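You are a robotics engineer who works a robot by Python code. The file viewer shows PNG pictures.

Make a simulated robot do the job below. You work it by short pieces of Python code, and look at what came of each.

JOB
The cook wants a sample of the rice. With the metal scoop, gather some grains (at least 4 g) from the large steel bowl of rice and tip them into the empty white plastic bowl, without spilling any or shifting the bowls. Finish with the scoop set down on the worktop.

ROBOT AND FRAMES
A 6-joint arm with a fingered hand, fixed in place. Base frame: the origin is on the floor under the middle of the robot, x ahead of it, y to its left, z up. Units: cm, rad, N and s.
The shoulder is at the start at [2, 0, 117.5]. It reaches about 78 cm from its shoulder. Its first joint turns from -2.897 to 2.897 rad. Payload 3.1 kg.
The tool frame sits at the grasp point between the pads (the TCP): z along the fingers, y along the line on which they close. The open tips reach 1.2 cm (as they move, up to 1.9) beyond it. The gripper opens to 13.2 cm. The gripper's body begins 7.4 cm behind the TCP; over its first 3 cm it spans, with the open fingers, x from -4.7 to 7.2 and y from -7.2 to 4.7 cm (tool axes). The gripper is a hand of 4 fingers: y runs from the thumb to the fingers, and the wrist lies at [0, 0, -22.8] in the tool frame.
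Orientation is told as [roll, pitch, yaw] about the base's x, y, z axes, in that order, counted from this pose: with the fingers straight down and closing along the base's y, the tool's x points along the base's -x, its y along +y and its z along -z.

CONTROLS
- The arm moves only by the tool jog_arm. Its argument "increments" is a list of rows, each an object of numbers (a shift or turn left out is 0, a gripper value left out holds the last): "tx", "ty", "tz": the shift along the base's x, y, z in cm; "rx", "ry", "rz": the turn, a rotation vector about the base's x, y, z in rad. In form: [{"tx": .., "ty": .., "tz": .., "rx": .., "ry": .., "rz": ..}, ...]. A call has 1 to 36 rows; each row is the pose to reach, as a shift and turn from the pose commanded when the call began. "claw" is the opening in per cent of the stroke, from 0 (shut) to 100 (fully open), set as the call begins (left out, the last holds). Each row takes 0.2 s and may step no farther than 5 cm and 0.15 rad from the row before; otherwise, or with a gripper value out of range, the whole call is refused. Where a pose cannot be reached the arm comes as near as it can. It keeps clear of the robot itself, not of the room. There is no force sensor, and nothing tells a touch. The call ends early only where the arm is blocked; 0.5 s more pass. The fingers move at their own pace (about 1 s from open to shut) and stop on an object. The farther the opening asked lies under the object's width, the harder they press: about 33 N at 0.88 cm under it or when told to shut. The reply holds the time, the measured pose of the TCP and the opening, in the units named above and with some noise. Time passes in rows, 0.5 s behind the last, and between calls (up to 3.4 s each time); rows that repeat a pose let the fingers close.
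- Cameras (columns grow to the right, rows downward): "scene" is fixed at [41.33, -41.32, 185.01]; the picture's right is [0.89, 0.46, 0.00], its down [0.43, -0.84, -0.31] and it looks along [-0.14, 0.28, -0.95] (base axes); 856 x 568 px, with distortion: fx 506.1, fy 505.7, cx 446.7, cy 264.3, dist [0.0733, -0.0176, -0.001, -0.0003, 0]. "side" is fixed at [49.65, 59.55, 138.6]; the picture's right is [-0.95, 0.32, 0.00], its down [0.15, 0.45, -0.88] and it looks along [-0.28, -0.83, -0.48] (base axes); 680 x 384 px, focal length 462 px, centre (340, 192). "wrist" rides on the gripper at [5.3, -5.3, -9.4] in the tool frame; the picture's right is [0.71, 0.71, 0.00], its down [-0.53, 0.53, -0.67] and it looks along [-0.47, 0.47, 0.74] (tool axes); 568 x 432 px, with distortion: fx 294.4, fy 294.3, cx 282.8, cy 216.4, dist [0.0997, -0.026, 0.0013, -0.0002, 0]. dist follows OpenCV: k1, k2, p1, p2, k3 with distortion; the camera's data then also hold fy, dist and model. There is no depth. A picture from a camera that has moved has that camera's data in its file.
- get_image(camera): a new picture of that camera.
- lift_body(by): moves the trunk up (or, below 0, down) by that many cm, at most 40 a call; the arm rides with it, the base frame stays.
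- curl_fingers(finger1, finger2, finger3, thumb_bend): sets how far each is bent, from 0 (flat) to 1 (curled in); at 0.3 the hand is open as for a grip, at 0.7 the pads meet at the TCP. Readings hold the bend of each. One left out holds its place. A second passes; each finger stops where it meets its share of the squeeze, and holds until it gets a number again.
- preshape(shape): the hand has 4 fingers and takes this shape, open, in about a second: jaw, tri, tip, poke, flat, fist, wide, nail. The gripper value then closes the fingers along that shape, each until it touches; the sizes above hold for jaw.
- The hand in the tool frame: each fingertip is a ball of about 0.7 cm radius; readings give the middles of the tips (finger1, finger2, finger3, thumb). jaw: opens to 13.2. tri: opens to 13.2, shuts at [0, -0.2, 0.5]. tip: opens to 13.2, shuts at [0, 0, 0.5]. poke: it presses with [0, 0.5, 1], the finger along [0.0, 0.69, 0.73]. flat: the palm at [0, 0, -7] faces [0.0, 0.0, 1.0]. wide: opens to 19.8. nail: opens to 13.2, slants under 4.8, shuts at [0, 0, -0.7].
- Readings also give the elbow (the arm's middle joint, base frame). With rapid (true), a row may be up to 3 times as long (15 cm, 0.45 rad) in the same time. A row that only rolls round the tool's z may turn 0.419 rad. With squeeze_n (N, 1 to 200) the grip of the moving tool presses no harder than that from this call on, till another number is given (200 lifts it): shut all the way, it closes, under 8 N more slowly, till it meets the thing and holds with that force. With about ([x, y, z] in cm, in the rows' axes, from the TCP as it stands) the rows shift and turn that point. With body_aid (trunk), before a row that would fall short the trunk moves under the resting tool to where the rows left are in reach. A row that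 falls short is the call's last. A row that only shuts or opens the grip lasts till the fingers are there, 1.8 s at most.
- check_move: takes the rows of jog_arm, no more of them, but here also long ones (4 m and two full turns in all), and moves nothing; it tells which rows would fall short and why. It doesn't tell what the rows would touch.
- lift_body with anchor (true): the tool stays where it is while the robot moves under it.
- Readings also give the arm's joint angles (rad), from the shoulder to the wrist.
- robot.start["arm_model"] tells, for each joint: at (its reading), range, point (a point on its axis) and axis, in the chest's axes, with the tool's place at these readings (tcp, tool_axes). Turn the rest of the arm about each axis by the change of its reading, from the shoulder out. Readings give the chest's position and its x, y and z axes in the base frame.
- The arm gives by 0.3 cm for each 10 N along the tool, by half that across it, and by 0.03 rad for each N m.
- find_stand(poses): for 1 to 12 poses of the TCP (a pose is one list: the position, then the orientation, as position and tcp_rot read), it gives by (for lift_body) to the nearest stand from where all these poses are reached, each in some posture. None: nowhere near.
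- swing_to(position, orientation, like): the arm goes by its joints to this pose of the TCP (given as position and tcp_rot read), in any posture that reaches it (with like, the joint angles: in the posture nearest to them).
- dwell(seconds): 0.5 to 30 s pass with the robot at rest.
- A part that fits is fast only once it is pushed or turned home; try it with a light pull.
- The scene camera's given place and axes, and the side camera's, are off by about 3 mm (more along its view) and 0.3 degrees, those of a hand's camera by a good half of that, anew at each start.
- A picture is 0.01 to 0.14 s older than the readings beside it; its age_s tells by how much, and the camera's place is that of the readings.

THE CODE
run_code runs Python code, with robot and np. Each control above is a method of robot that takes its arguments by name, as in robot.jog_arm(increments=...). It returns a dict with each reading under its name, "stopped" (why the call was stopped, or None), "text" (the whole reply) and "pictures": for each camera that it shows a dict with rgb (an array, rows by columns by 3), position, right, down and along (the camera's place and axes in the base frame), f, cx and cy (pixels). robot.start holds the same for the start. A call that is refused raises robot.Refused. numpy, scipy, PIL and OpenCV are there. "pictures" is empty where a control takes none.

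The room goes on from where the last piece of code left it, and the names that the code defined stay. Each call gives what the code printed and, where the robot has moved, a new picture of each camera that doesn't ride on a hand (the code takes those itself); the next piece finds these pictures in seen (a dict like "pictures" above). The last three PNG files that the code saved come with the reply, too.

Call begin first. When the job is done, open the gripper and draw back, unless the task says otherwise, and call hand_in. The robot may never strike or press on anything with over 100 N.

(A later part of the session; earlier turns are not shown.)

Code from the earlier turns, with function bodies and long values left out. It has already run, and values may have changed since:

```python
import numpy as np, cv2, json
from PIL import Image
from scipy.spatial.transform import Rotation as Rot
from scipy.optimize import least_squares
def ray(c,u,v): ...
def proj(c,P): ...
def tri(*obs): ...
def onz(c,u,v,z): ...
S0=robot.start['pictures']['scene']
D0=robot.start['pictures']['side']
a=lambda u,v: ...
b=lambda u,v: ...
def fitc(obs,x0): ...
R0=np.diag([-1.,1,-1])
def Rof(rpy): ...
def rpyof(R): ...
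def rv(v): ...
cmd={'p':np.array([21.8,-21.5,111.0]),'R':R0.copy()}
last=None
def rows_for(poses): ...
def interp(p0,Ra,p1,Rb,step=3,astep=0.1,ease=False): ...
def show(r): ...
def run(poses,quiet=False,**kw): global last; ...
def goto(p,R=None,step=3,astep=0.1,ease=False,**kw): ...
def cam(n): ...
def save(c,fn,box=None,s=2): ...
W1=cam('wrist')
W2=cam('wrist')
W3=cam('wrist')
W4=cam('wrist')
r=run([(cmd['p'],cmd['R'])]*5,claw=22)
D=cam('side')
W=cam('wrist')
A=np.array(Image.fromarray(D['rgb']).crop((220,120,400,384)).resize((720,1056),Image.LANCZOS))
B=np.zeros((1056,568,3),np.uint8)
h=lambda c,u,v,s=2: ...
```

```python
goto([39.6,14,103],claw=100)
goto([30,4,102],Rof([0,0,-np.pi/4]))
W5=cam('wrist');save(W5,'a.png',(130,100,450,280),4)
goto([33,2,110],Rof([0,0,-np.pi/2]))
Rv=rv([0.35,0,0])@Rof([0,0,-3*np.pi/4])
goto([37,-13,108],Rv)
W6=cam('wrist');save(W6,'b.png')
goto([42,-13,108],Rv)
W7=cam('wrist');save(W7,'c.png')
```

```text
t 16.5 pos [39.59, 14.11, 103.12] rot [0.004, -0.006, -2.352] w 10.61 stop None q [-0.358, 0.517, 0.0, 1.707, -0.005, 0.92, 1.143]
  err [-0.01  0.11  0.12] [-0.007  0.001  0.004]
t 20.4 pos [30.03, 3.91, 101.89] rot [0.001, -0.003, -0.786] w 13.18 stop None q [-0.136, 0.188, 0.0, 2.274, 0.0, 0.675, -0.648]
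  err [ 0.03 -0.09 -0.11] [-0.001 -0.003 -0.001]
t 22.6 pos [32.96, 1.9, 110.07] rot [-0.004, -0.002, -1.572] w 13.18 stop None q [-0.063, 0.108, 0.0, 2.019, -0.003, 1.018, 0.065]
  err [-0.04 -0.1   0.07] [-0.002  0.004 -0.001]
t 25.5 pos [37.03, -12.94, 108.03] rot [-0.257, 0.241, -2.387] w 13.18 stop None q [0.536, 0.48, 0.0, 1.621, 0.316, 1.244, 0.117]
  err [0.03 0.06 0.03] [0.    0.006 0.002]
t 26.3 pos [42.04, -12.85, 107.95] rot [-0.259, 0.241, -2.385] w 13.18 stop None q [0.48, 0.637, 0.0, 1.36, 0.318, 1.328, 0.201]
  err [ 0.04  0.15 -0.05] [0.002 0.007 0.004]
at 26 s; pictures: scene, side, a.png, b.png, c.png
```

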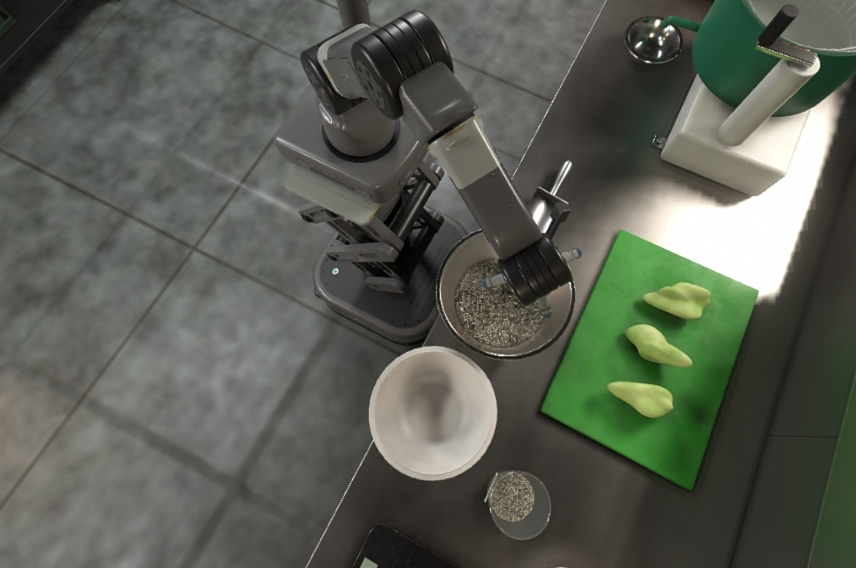

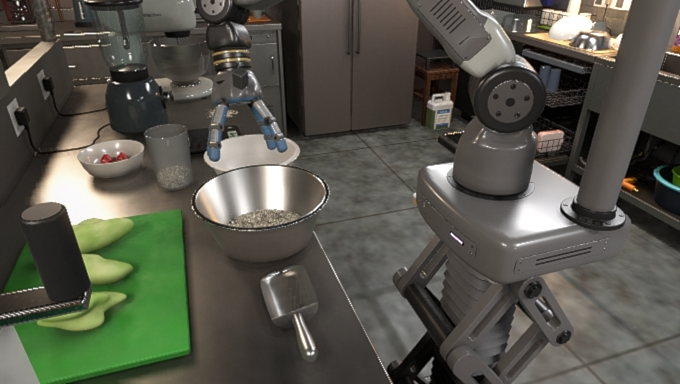

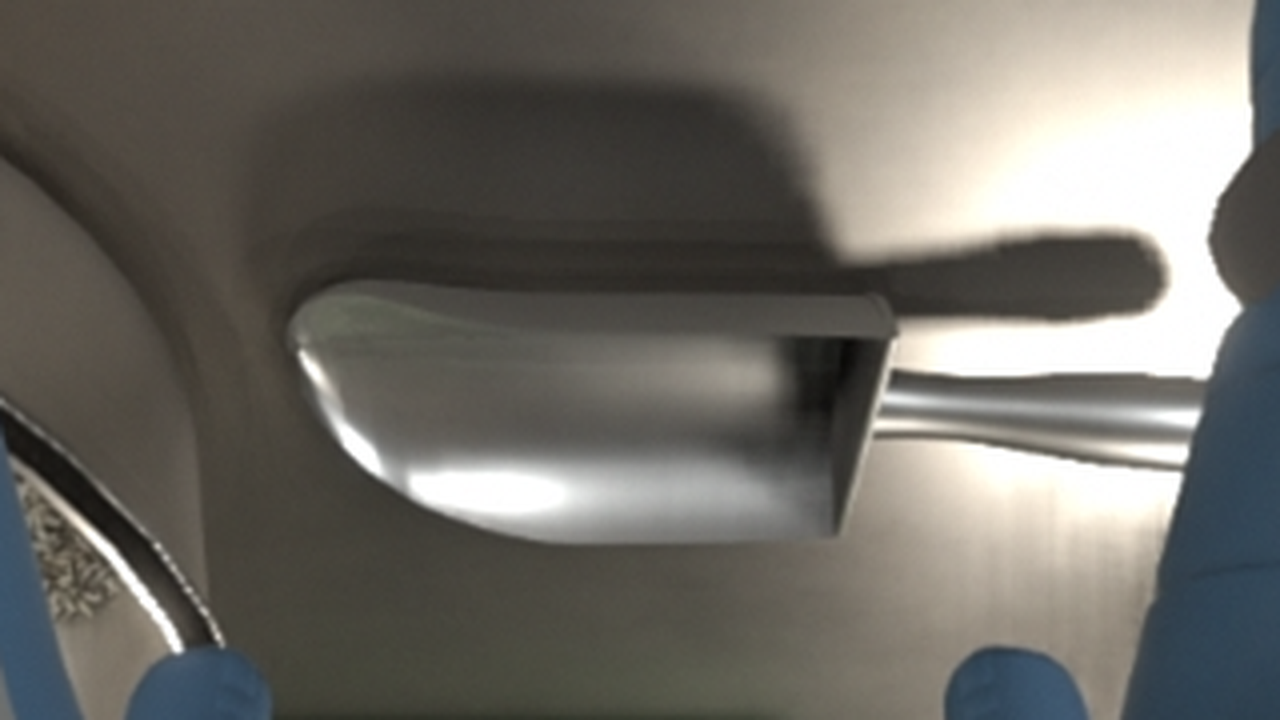

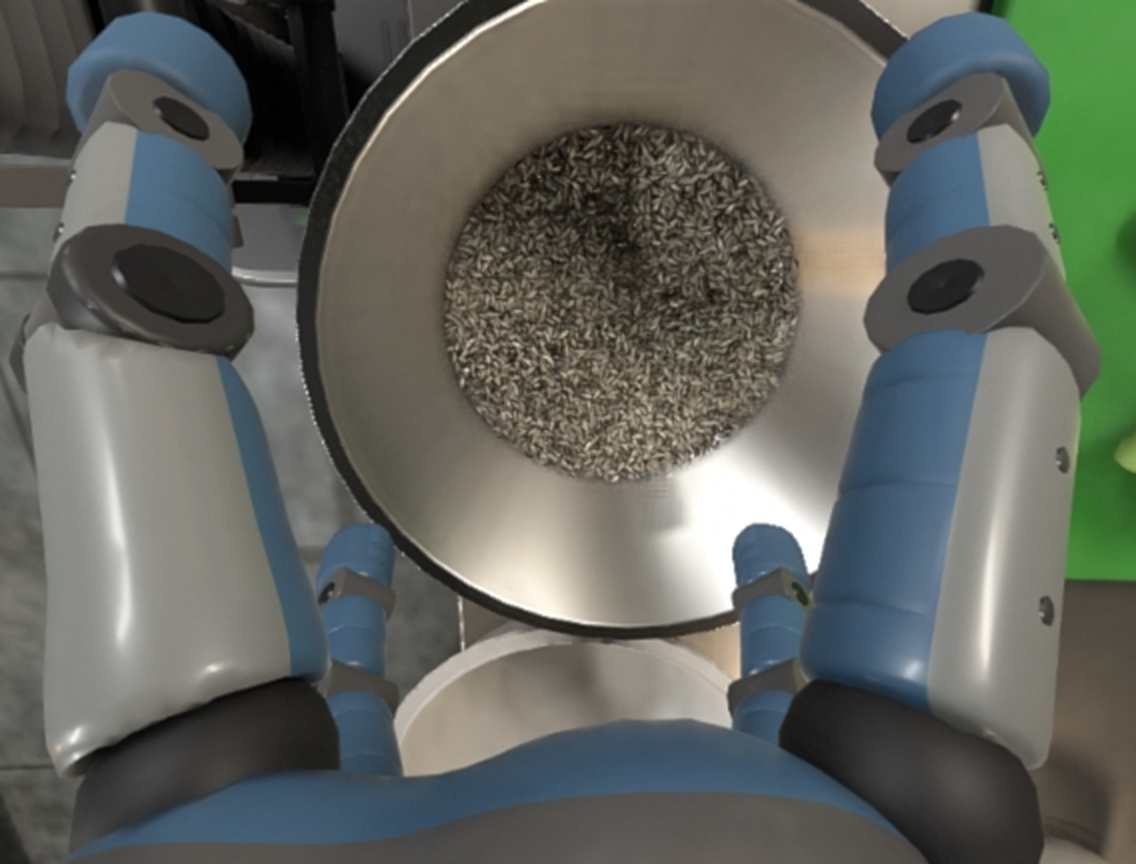

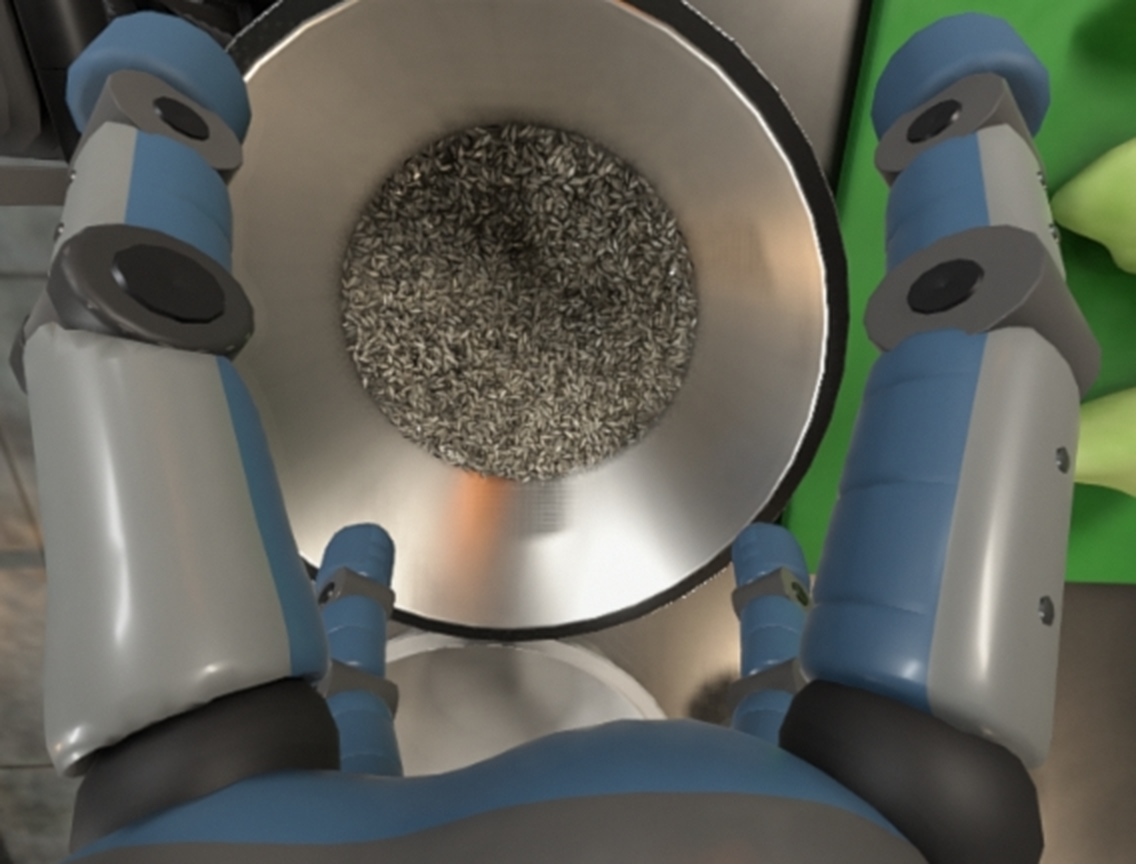

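```python
from scipy.ndimage import uniform_filter, gaussian_filter
def ortho(c,xs,ys,z):
    X,Y=np.meshgrid(xs,ys);P=np.stack([X.ravel(),Y.ravel(),np.full(X.size,z)],1)
    uv=proj(c,P).astype(np.float32)
    g=c['rgb'].astype(np.float32).mean(2)
    return cv2.remap(g,uv[:,0].reshape(X.shape),uv[:,1].reshape(X.shape),cv2.INTER_CUBIC)
def hmap(A,B,xs,ys,zs,win=15,dys=(-.2,-.15,-.1,-.05,0,.05,.1,.15,.2)):
    best=None
    for dy in dys:
        sc=[]
        for z in zs:
            p=ortho(A,xs,ys,z);q=ortho(B,xs,ys+dy,z)
            p=p-gaussian_filter(p,4);q=q-gaussian_filter(q,4)
            sc.append(uniform_filter(p*q,win)/np.sqrt(uniform_filter(p*p,win)*uniform_filter(q*q,win)+1e-3))
        sc=np.array(sc);m=sc.max(0).mean()
        if best is None or m>best[0]: best=(m,dy,zs[sc.argmax(0)],sc.max(0))
    return best
xs=np.arange(30,49.5,.1);ys=np.arange(-25,-5,.1)
m,dy,H,Q=hmap(W6,W7,xs,ys,np.arange(86,95,.1))
print(m,dy)
np.set_printoptions(linewidth=200,suppress=True)
print('     ',xs[15::15].round(1))
for j in range(10,len(ys),12): print(round(ys[j],1),np.where(Q[j,15::15]>.6,H[j,15::15],0).round(1))
print('rim',fitc([h(W6,297,300),h(W6,350,125),h(W6,350,490),h(W6,620,639),h(W6,480,607),h(W7,848,290),h(W7,780,100),h(W7,790,522),h(W7,520,641),h(W1,560,201),h(W1,258,400),h(W1,851,430),h(W1,560,631),a(259,480),a(677,490),a(450,287),a(470,688),b(165,375),b(720,335),b(480,217),b(420,484)],[40,-15,98,12]))
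print('riceedge',fitc([h(W6,445,300),h(W6,800,290),h(W6,620,123),h(W6,620,480),h(W7,341,300),h(W7,698,295),h(W7,520,123),h(W7,520,480),h(W1,396,340),h(W1,720,345),h(W1,560,480),a(316,515),a(590,520),a(450,388),a(455,652),b(470,398),b(325,445),b(605,420)],[40,-15,90,8]))
g5=lambda u,v:(W5,130+(u+.5)/4-.5,100+(v+.5)/4-.5)
g2=lambda u,v:(W2,130+(u+.5)/4-.5,60+(v+.5)/4-.5)
g4=lambda u,v:(W4,200+(u+.5)/4-.5,0+(v+.5)/4-.5)
for o in [b(430,610),g5(195,430),g5(100,240),h(W4,570,546)]:
    p=onz(*o,88);print('bowl foot',p,np.hypot(p[0]-39.7,p[1]+15))
print('corner',tri(g5(897,333),g2(724,557),g4(148,688)),tri(g5(838,537),g2(497,687),g4(521,650)))
for z in (88,88.5,89,89.5): print(z,onz(*g5(297,350),z),onz(*g2(85,105),z),onz(*g4(300,1030),z),onz(*b(540,634),z))
```

```text
0.7844196 -0.05
      [31.5 33.  34.5 36.  37.5 39.  40.5 42.  43.5 45.  46.5 48. ]
-24.0 [ 0.  87.  88.8 88.8 89.2 89.2 89.2 94.9 89.6 88.5 86.8  0. ]
-22.8 [87.1 88.8 89.1 89.6 93.5 89.2 89.3 89.2 92.4 90.8 88.2  0. ]
-21.6 [88.2 91.5 93.5 94.9 89.3 89.3 89.3 89.3 94.7 93.2 89.  94.4]
-20.4 [88.9 89.1 89.  89.2 89.2 89.1 89.2 89.3 89.  88.9 89.2 89.1]
-19.2 [89.  89.1 89.1 89.  89.1 89.1 89.  89.1 89.  89.1 89.1 89.1]
-18.0 [89.1 89.2 89.  89.1 89.2 89.  89.1 89.1 89.1 89.  89.  89. ]
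-16.8 [89.1 89.1 89.  89.1 89.  89.2 89.2 89.1 89.1 89.2 89.  89.2]
-15.6 [89.1 89.  89.  89.1 89.  89.1 89.  89.1 89.1 89.2 89.1 89.1]
-14.4 [89.1 89.1 89.  89.  89.  89.  89.  88.9 89.1 89.1 89.  89.1]
-13.2 [89.1 89.  89.  89.1 89.1 89.  88.9 89.  88.9 89.1 88.8 89.2]
-12.0 [89.1 89.1 89.  89.1 89.1 89.1 88.9 89.  89.  89.  88.8 89.1]
-10.8 [88.9 89.  89.1 89.  89.  89.  89.  89.  89.  89.  89.  88.9]
-9.6 [88.7 89.  89.1 89.1 88.9 88.9 89.  89.  89.  89.  89.  89.7]
-8.4 [86.9 88.6  0.  89.  89.  89.  88.9 89.  89.  89.  88.9 86.6]
-7.2 [ 0.  87.9 88.9 89.  89.  88.9 89.  89.  89.1 89.6 87.8  0. ]
-6.0 [ 0.   0.  86.3 88.6 89.  89.  89.  89.  88.7 86.6  0.   0. ]
rim (array([ 39.73, -15.08,  98.23,  12.41]), array([ 0.09,  0.03,  0.06, -0.04,  0.1 , -0.09, -0.14,  0.51,  0.01, -0.08, -0.09, -0.07,  0.14,  0.02, -0.21, -0.09, -0.16,  0.02,  0.  , -0.15,  0.21]))
riceedge (array([ 39.66, -15.06,  89.49,   8.85]), array([ 0.08, -0.01,  0.02,  0.01,  0.04,  0.08, -0.05,  0.01, -0.01, -0.08,  0.24,  0.02, -0.06, -0.18,  0.02, -0.08, -0.2 ,  0.12]))
bowl foot [42.58 -8.26 88.  ] 7.329529316402246
bowl foot [42.24 -6.87 88.  ] 8.517540724880625
bowl foot [36.68 -7.61 88.  ] 7.9832637436076235
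bowl foot [39.85 -8.2  88.  ] 6.8016542105579
corner (array([36.27,  9.47, 92.16]), [0.07, 0.11, 0.05]) (array([43.24,  9.45, 90.86]), [0.04, 0.02, 0.05])
88 [39.69 -3.82 88.  ] [39.69 -3.62 88.  ] [38.65 -5.22 88.  ] [38.29 -5.01 88.  ]
88.5 [39.32 -3.66 88.5 ] [39.42 -3.59 88.5 ] [38.67 -4.62 88.5 ] [38.4  -4.37 88.5 ]
89 [38.95 -3.49 89.  ] [39.16 -3.56 89.  ] [38.69 -4.02 89.  ] [38.51 -3.73 89.  ]
89.5 [38.58 -3.33 89.5 ] [38.89 -3.53 89.5 ] [38.71 -3.42 89.5 ] [38.62 -3.09 89.5 ]
at 26 s; pictures: none, as the robot has not moved
```

```python
from scipy.interpolate import CubicSpline
g3=lambda u,v:(W3,100+(u+.5)/4-.5,110+(v+.5)/4-.5)
print('shadow corner',tri(g5(838,263),g2(678,445)))
print('shadow end',tri(g5(1166,277),g2(862,632),g3(900,105)))
obs=[g4(*p) for p in [(521,650),(510,800),(497,930),(470,985),(420,1012),(350,1025),(300,1031),(230,1033),(195,1025),(180,1000),(165,850),(148,688)]]
obs+=[g5(*p) for p in [(838,537),(700,540),(545,541),(480,526),(420,502),(380,476),(335,432),(300,368),(288,330),(480,328),(560,334),(700,335),(897,333)]]
obs+=[g2(*p) for p in [(497,687),(360,602),(230,520),(150,440),(90,355),(58,290),(50,230),(58,165),(85,105),(120,75),(165,63),(724,557)]]
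obs+=[g3(*p) for p in [(585,378),(430,384),(280,385),(200,370),(130,340),(65,292)]]
obs+=[b(*p) for p in [(489,838),(455,760),(441,695),(455,668),(500,645),(550,628),(590,620),(615,628),(640,685),(672,770)]]
def scoopT(p):
    return np.array([p[0],9.5,p[1]]),rv([0,0,p[4]])@rv([p[3],0,0])@rv([0,p[2],0])
def rim(p,n=200):
    # scoop frame: origin mid of back wall top edge; -y forward
    k=np.array([[0,p[5],p[6]],[p[7],p[8],p[9]],[p[10],p[11],p[12]],[p[13],p[14],p[15]],[3.5,p[16],0]])
    kk=np.vstack([k[:0:-1]*[-1,1,1],k])
    t=np.r_[0,np.cumsum(np.linalg.norm(np.diff(kk,axis=0),axis=1))]
    c=CubicSpline(t,kk)(np.linspace(0,t[-1],n))
    s=np.linspace(p[16],0,80)
    return np.vstack([np.c_[-3.5+0*s,s[::-1],0*s],c,np.c_[3.5+0*s,s,0*s]]),k
p0=np.array([39.7,91.45,.17,0,0,-13,-2.2,1.3,-12.7,-2.0,2.4,-11.6,-1.6,3.2,-9.6,-.8,-7])
def res(p):
    o,R=scoopT(p);P=o+rim(p)[0]@R.T;r=[]
    for c,u,v in obs:
        oo,d=ray(c,u,v);q=P-oo;e=q-np.outer(q@d,d)
        A=e[:-1];B=e[1:]-A;t=np.clip(-(A*B).sum(1)/((B*B).sum(1)+1e-9),0,1)
        r.append(np.linalg.norm(A+B*t[:,None],axis=1).min())
    return np.r_[r,0.05*(p-p0),p[3]*20]
s=least_squares(res,p0);ps=s.x
print(ps[:5].round(3));print(rim(ps)[1].round(2));print(s.fun[:len(obs)].round(2))
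o,R=scoopT(ps);print('lip',o+R@rim(ps)[1][0])
```

```text
shadow corner (array([36.91,  8.91, 88.34]), [0.08, 0.08])
shadow end (array([37.74, 16.63, 87.84]), [0.04, 0.17, 0.15])
[39.773 91.554  0.163 -0.004  0.004]
[[  0.   -12.93  -2.17]
 [  2.1  -12.6   -2.42]
 [  2.35 -12.14  -1.87]
 [  3.45 -10.32  -0.98]
 [  3.5   -8.03   0.  ]]
[0.06 0.11 0.19 0.1  0.1  0.02 0.04 0.05 0.23 0.03 0.19 0.11 0.06 0.   0.   0.08 0.08 0.11 0.02 0.08 0.06 0.   0.11 0.07 0.08 0.04 0.05 0.09 0.12 0.07 0.04 0.03 0.04 0.09 0.03 0.03 0.07 0.   0.13
 0.14 0.09 0.05 0.01 0.14 0.41 0.02 0.1  0.07 0.05 0.05 0.05 0.11 0.09]
lip [39.4731408  -3.44304339 89.45926353]
at 26 s; pictures: none, as the robot has not moved
```

```python
def overlay(c,curves,box,s,gam=1.0):
    rgb=(255*(c['rgb']/255.)**gam).astype(np.uint8)
    im=np.array(Image.fromarray(rgb).crop(box).resize((int((box[2]-box[0])*s),int((box[3]-box[1])*s)),Image.LANCZOS))
    for P,col in curves:
        P=np.atleast_2d(P);ok=(P-c['position'])@c['along']>2
        uv=(proj(c,P[ok])-box[:2]+.5)*s-.5
        for u,v in uv:
            if abs(u)<5000 and abs(v)<5000: cv2.circle(im,(int(round(u)),int(round(v))),1,col,-1)
    return im
th=np.linspace(0,2*np.pi,120)
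circ=lambda x,y,z,r:np.c_[x+r*np.cos(th),y+r*np.sin(th),z+0*th]
BC=np.array([39.7,-15.07])
cv=[(circ(*BC,98.23,12.4),(255,0,0)),(circ(*BC,89.4,8.85),(0,255,0)),(circ(*BC,88,8.5),(0,128,255))]
Image.fromarray(overlay(D0,cv,(180,150,345,280),7,.6)).save('a.png')
Image.fromarray(overlay(W4,cv,(185,240,385,370),6,.6)).save('b.png')
Image.fromarray(overlay(W5,cv,(100,80,260,280),6,.6)).save('c.png')
for nm,A,B in [('1-6',W1,W6),('1-7',W1,W7),('S-6',S0,W6),('S-7',S0,W7),('S-1',S0,W1)]:
    xs2=np.arange(35,45,.1);ys2=np.arange(-19,-9,.1);out=[]
    for z in np.arange(88,91,.1):
        p=ortho(A,xs2,ys2,z);q=ortho(B,np.arange(34.5,45.5,.1),np.arange(-19.5,-8.5,.1),z)
        p=gaussian_filter(p,.8)-gaussian_filter(p,4);q=gaussian_filter(q,.8)-gaussian_filter(q,4)
        M=cv2.matchTemplate(q,p,cv2.TM_CCOEFF_NORMED);j,i=np.unravel_index(M.argmax(),M.shape)
        out.append((round(z,1),round(float(M.max()),2),int(i-5),int(j-5)))
    print(nm,[(float(o[0]),)+o[1:] for o in out if o[1]>.8*max(k[1] for k in out)])
```

```text
1-6 [(89.2, 0.48, -5, -4), (89.3, 0.53, -5, -3), (89.4, 0.5, -5, -2), (89.5, 0.52, -4, -2), (89.6, 0.54, -4, -1), (89.7, 0.51, -3, 0), (89.8, 0.52, -3, 0), (89.9, 0.51, -3, 1), (90.0, 0.53, -2, 2), (90.1, 0.51, -2, 2), (90.2, 0.53, -1, 3), (90.3, 0.54, -1, 4), (90.4, 0.52, 0, 5), (90.5, 0.55, 0, 5)]
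1-7 [(89.2, 0.46, -5, -4), (89.3, 0.48, -5, -4), (89.4, 0.49, -4, -3), (89.5, 0.47, -4, -2), (89.6, 0.48, -3, -2), (89.7, 0.48, -2, -1), (89.8, 0.49, -2, 0), (89.9, 0.48, -1, 1), (90.0, 0.48, -1, 1), (90.1, 0.5, 0, 2), (90.2, 0.49, 1, 3), (90.3, 0.49, 1, 3), (90.4, 0.51, 2, 4), (90.5, 0.49, 3, 5), (90.6, 0.5, 3, 5)]
S-6 [(88.7, 0.39, 1, -4), (88.8, 0.39, 1, -3), (88.9, 0.41, 1, -3), (89.0, 0.41, 1, -2), (89.1, 0.43, 1, -2), (89.2, 0.42, 1, -1), (89.3, 0.44, 1, -1), (89.4, 0.43, 1, 0), (89.5, 0.45, 0, 0), (89.6, 0.44, 0, 1), (89.7, 0.47, 0, 1), (89.8, 0.46, 0, 1), (89.9, 0.48, 0, 2), (90.0, 0.46, 0, 2), (90.1, 0.47, 0, 3), (90.2, 0.45, 0, 3), (90.3, 0.45, 0, 4), (90.4, 0.44, 0, 4), (90.5, 0.44, -1, 5), (90.6, 0.43, -1, 5), (90.7, 0.4, -1, 5)]
S-7 [(88.8, 0.37, 1, -4), (88.9, 0.37, 1, -3), (89.0, 0.39, 1, -3), (89.1, 0.4, 1, -2), (89.2, 0.42, 1, -2), (89.3, 0.41, 1, -1), (89.4, 0.43, 1, -1), (89.5, 0.42, 1, 0), (89.6, 0.44, 1, 0), (89.7, 0.43, 1, 1), (89.8, 0.44, 1, 1), (89.9, 0.43, 1, 1), (90.0, 0.44, 1, 2), (90.1, 0.42, 2, 2), (90.2, 0.44, 2, 3), (90.3, 0.43, 2, 3), (90.4, 0.44, 2, 4), (90.5, 0.43, 2, 4), (90.6, 0.43, 2, 5), (90.7, 0.42, 2, 5), (90.8, 0.38, 2, 5)]
S-1 [(89.3, 0.4, 5, 2), (89.4, 0.44, 5, 2), (89.5, 0.44, 5, 2), (89.6, 0.44, 4, 2), (89.7, 0.44, 4, 1), (89.8, 0.46, 3, 1), (89.9, 0.45, 3, 1), (90.0, 0.46, 2, 1), (90.1, 0.43, 2, 1), (90.2, 0.45, 1, 0), (90.3, 0.45, 0, 0), (90.4, 0.45, 0, 0), (90.5, 0.43, -1, 0), (90.6, 0.42, -1, 0), (90.7, 0.42, -2, -1), (90.8, 0.42, -2, -1), (90.9, 0.4, -3, -1)]
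at 26 s; pictures: a.png, b.png, c.png
```

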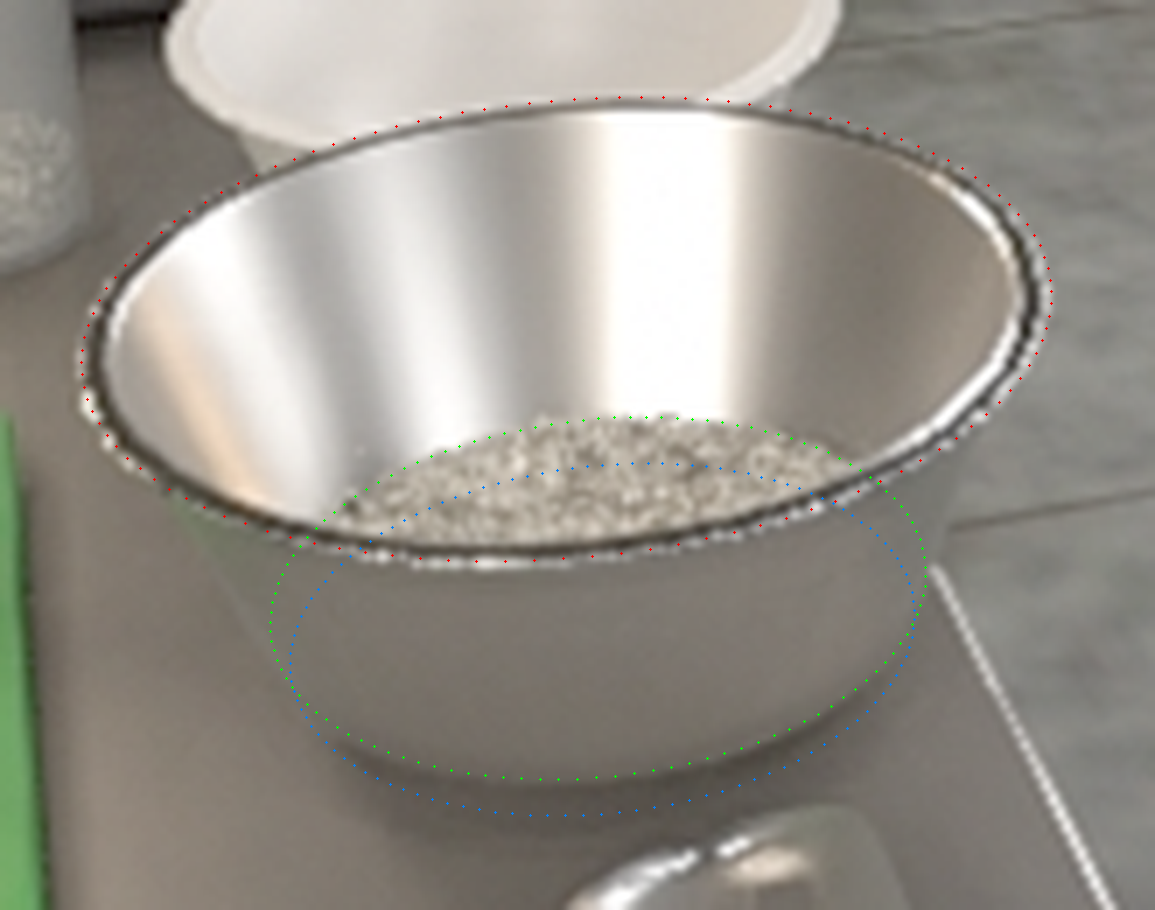

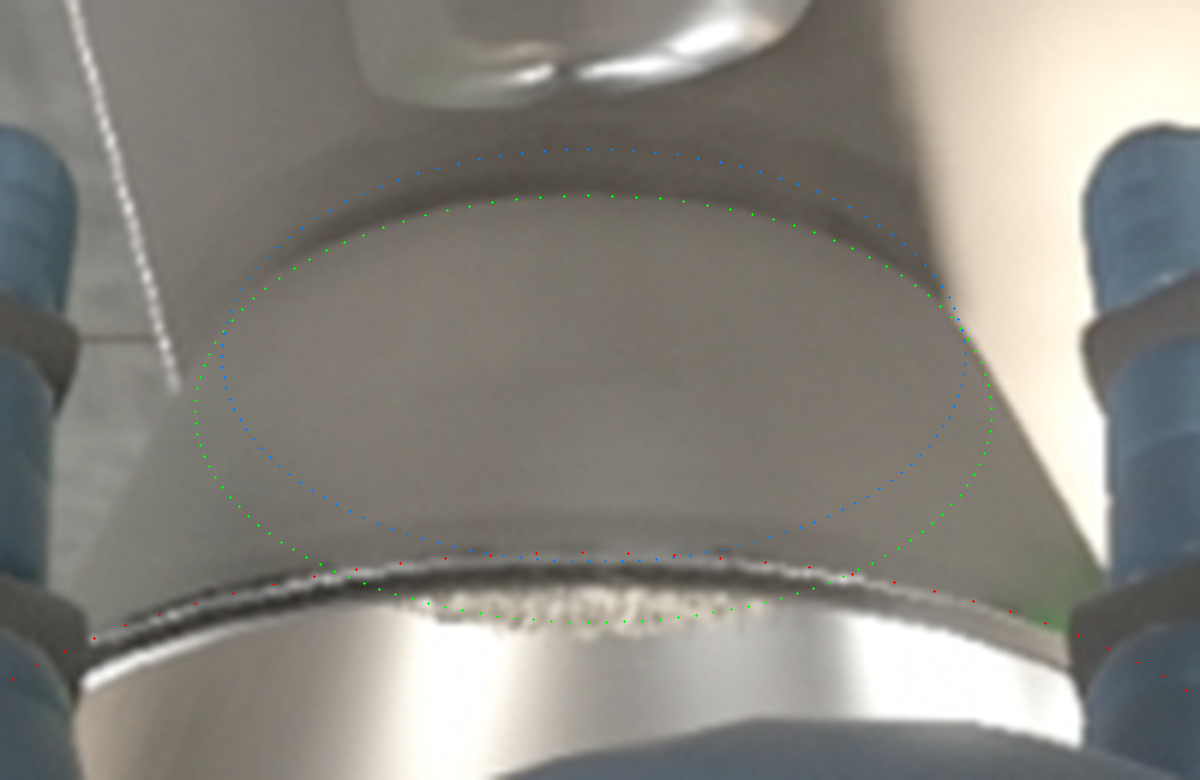

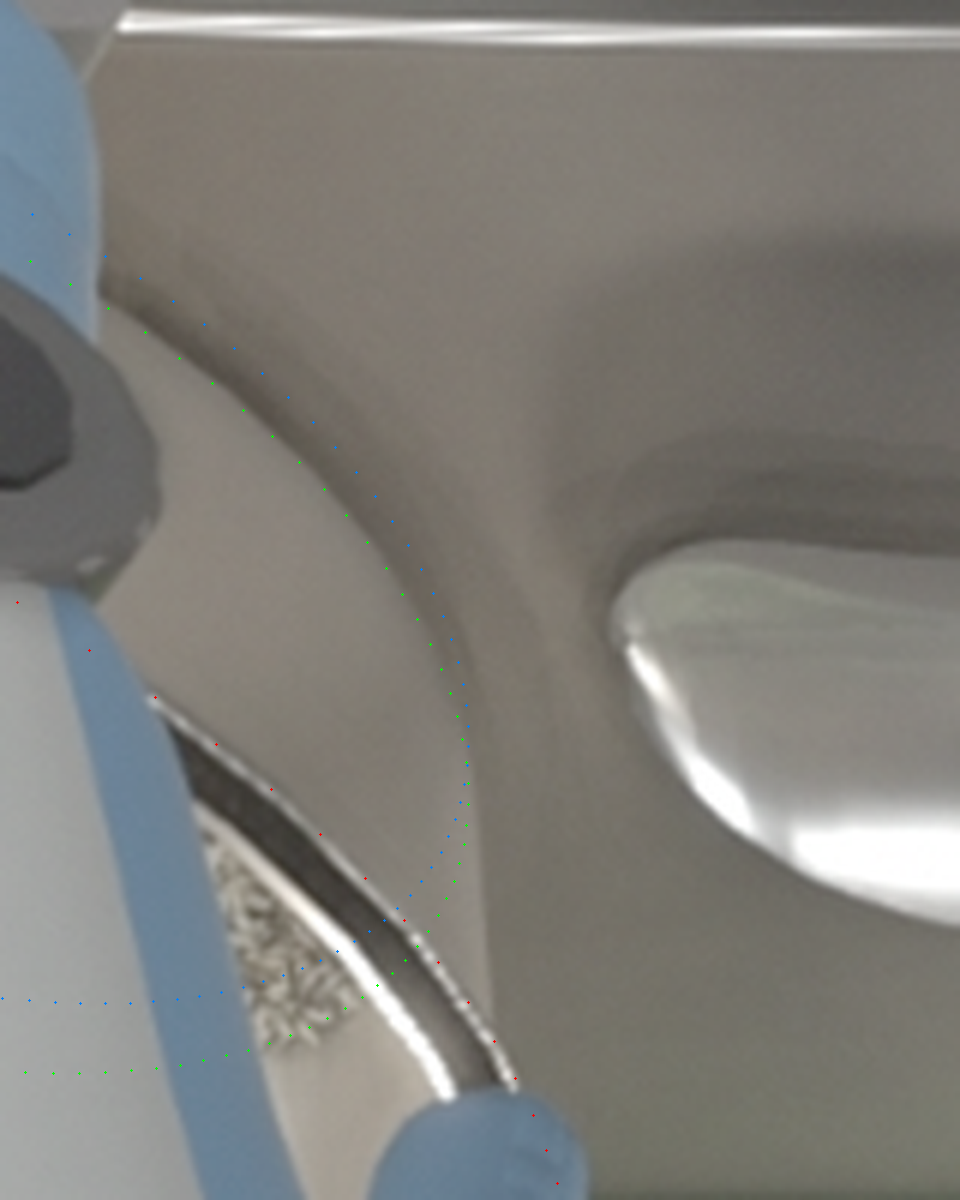

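```python
RG=Rof([0,0,-3*np.pi/4])
Rl=rv([0,0,.25])@rv([-0.78,0,0])@RG
pl=[(np.array([36,8,108.]),RG),(np.array([29,16,104.]),Rl),(np.array([29,16,94.5]),Rl)]
print(robot.check_move(increments=rows_for(pl))['text'])
tips=np.array([[7.3,0,.5],[0,7.3,.5],[-7.3,0,.5],[0,-7.3,.5],[5.3,-5.3,-9.4],[0,0,-22.8]])
print((pl[2][0]+tips@Rl.T).round(1))
```

```text
every row is in reach
fingertips at the last pose, as now bent (base frame): [[33.2, 20.5, 90.5], [35.0, 13.4, 97.8], [25.0, 10.8, 97.8], [23.2, 17.9, 90.5]]
[[ 33.2  20.5  90.5]
 [ 35.   13.4  97.8]
 [ 25.   10.8  97.8]
 [ 23.2  17.9  90.5]
 [ 26.   27.6  95.9]
 [ 25.   31.5 110.7]]
at 26 s; pictures: scene, side
```

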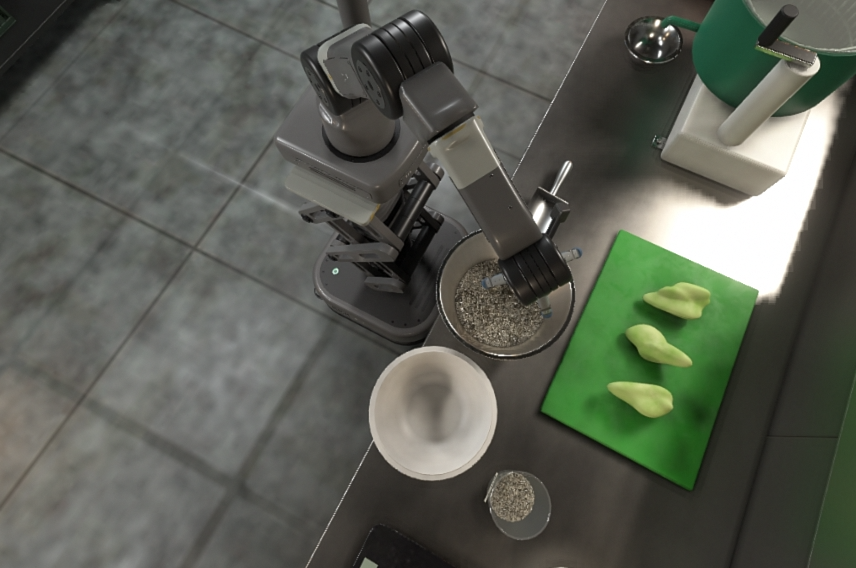

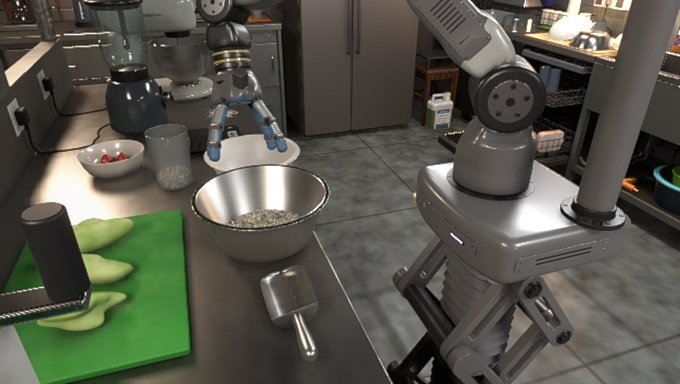

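```python
for p,R in pl: goto(p,R,quiet=True)
show(last)
W8=cam('wrist');save(W8,'a.png',(160,190,420,370),5)
Rl2=rv([0,0,.55])@rv([-0.78,0,0])@RG
goto([26,6,94.3],Rl2)
W9=cam('wrist');save(W9,'b.png',(160,190,420,370),5);save(W9,'c.png')
```

```text
t 32.7 pos [28.96, 15.97, 94.59] rot [0.614, -0.522, -2.275] w 13.18 stop None q [-0.941, 0.857, 0.0, 1.782, -0.639, 1.152, 1.943]
t 34.7 pos [26.08, 6.03, 94.32] rot [0.609, -0.52, -1.977] w 13.18 stop None q [-0.894, 0.654, 0.0, 2.402, -1.147, 0.81, 2.246]
  err [0.08 0.03 0.02] [ 0.001  0.001 -0.004]
at 35 s; pictures: scene, side, a.png, b.png, c.png
```

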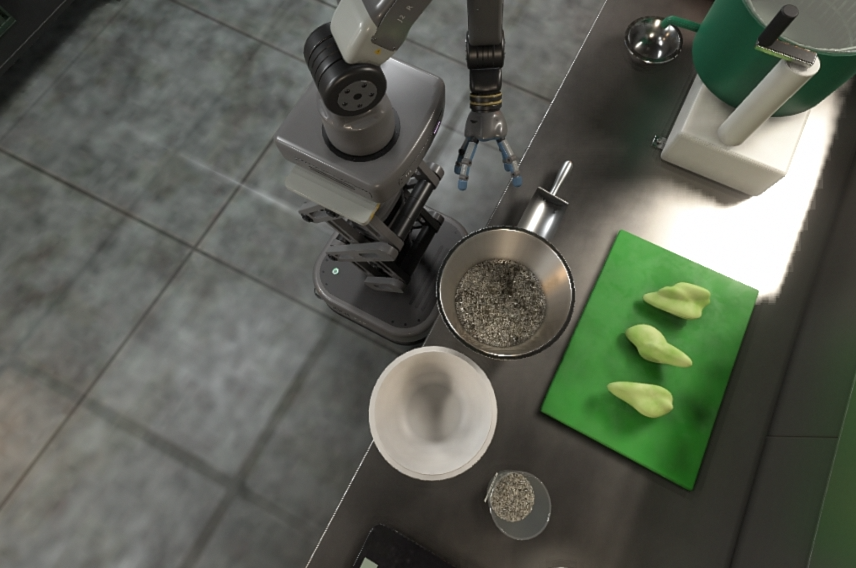

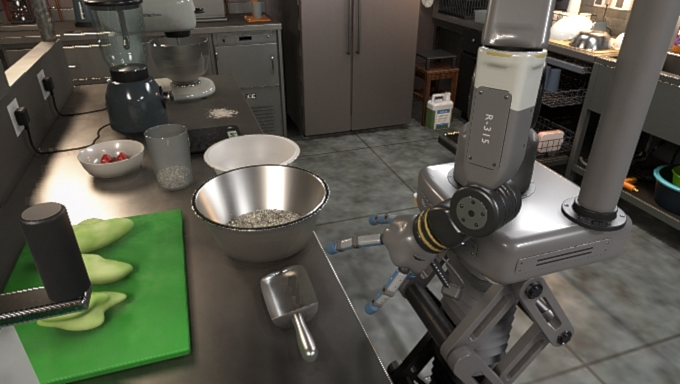

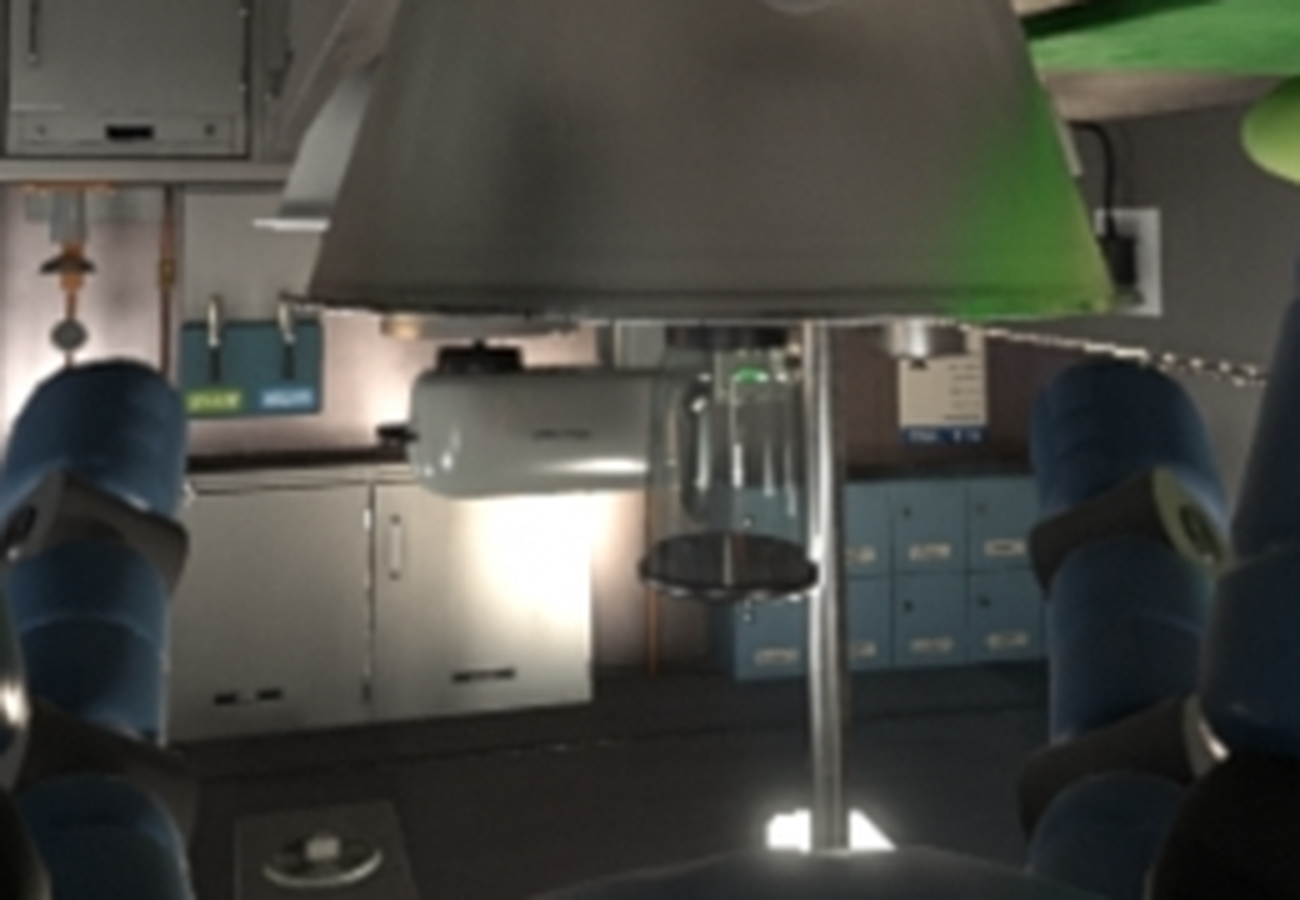

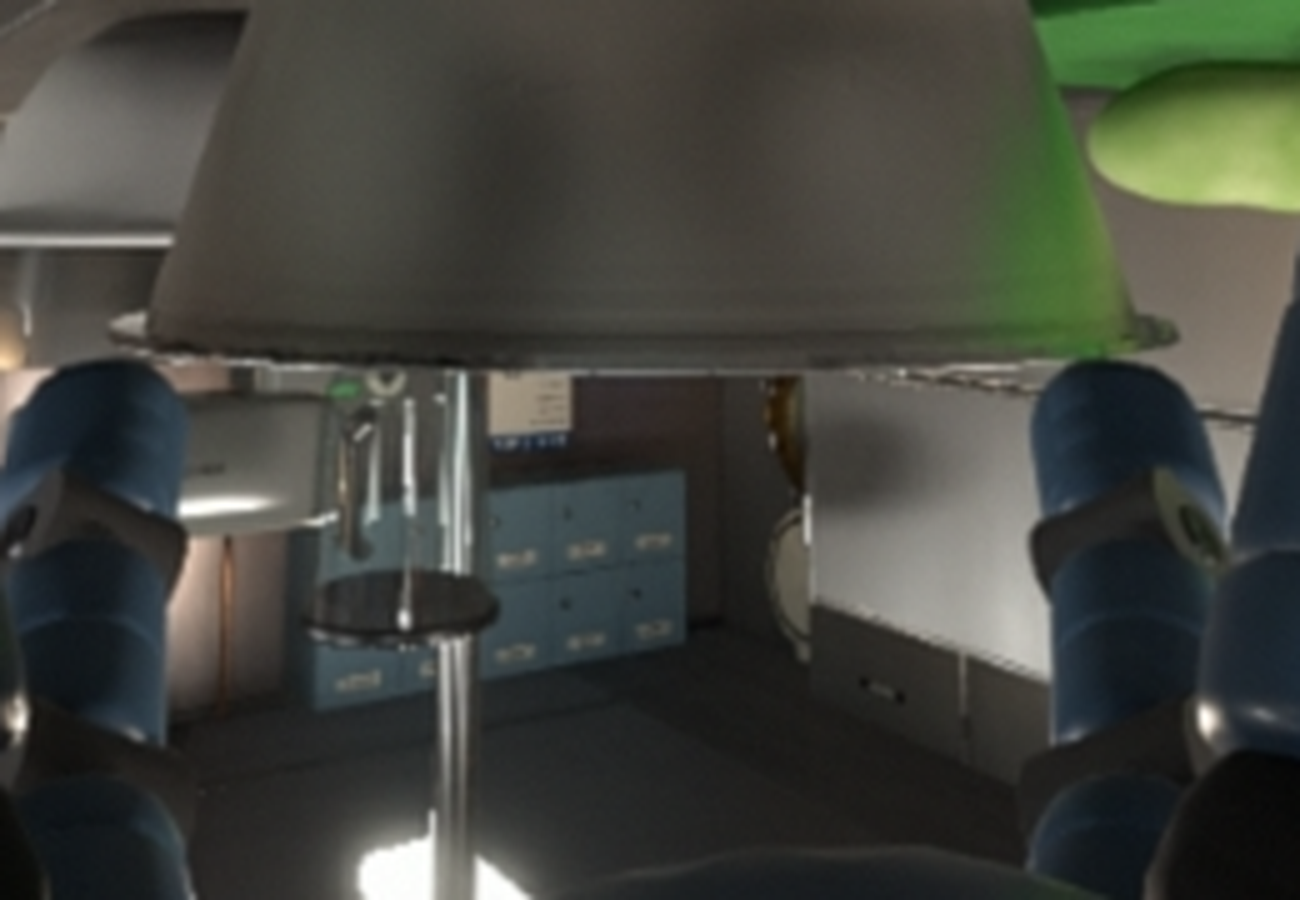

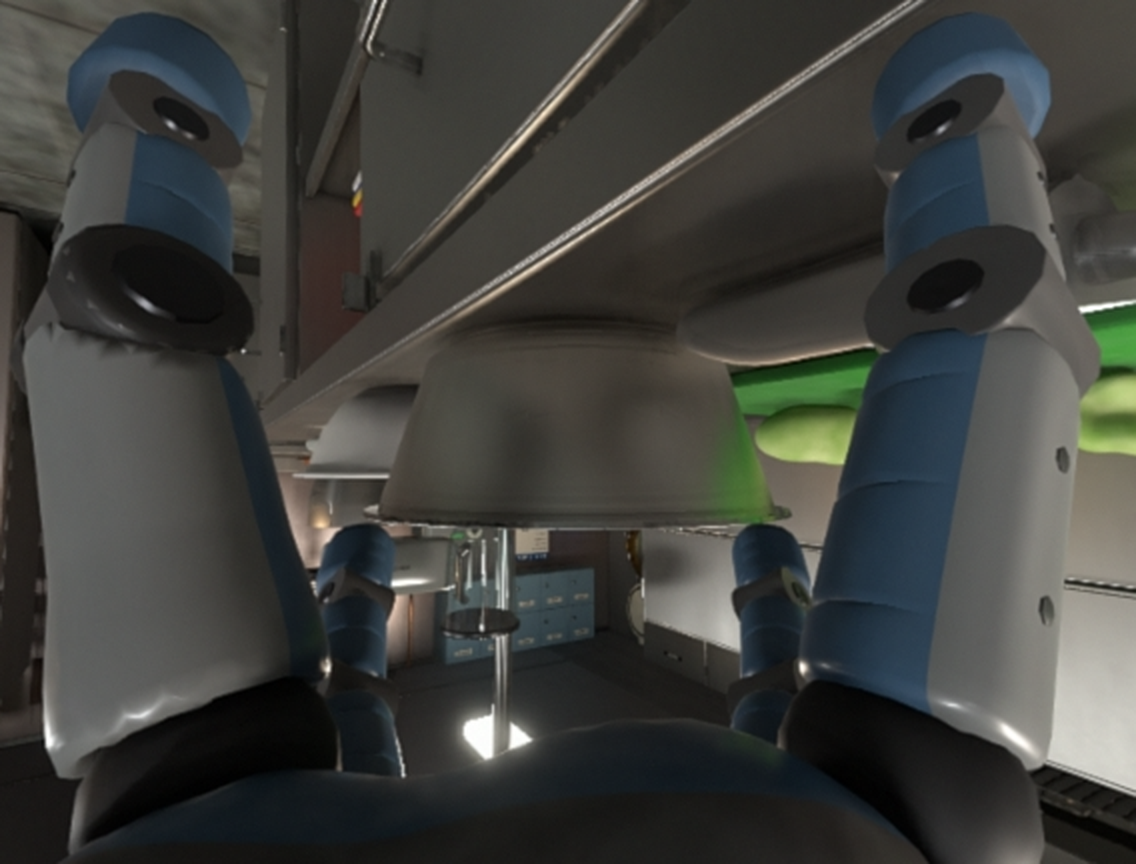

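```python
def enh(c,curves,box,s,lo=25,hi=130):
    c2=dict(c);c2['rgb']=(np.clip((c['rgb'].astype(float)-lo)/(hi-lo),0,1)*255).astype(np.uint8)
    return overlay(c2,curves,box,s)
o,R=scoopT(ps);RIM=o+rim(ps,60)[0]@R.T
cv=[(circ(*BC,98.23,12.4),(255,0,0)),(circ(*BC,89.4,8.85),(0,255,0)),(circ(*BC,88,7.5),(0,128,255)),(RIM,(255,255,0))]
Image.fromarray(enh(W9,cv,(170,110,450,280),5)[::-1,::-1]).save('a.png')
Image.fromarray(enh(W8,cv,(200,110,450,270),5)[::-1,::-1]).save('b.png')
Image.fromarray(enh(W9,[],(170,110,450,280),5)[::-1,::-1]).save('c.png')
```

```text
at 35 s; pictures: a.png, b.png, c.png
```

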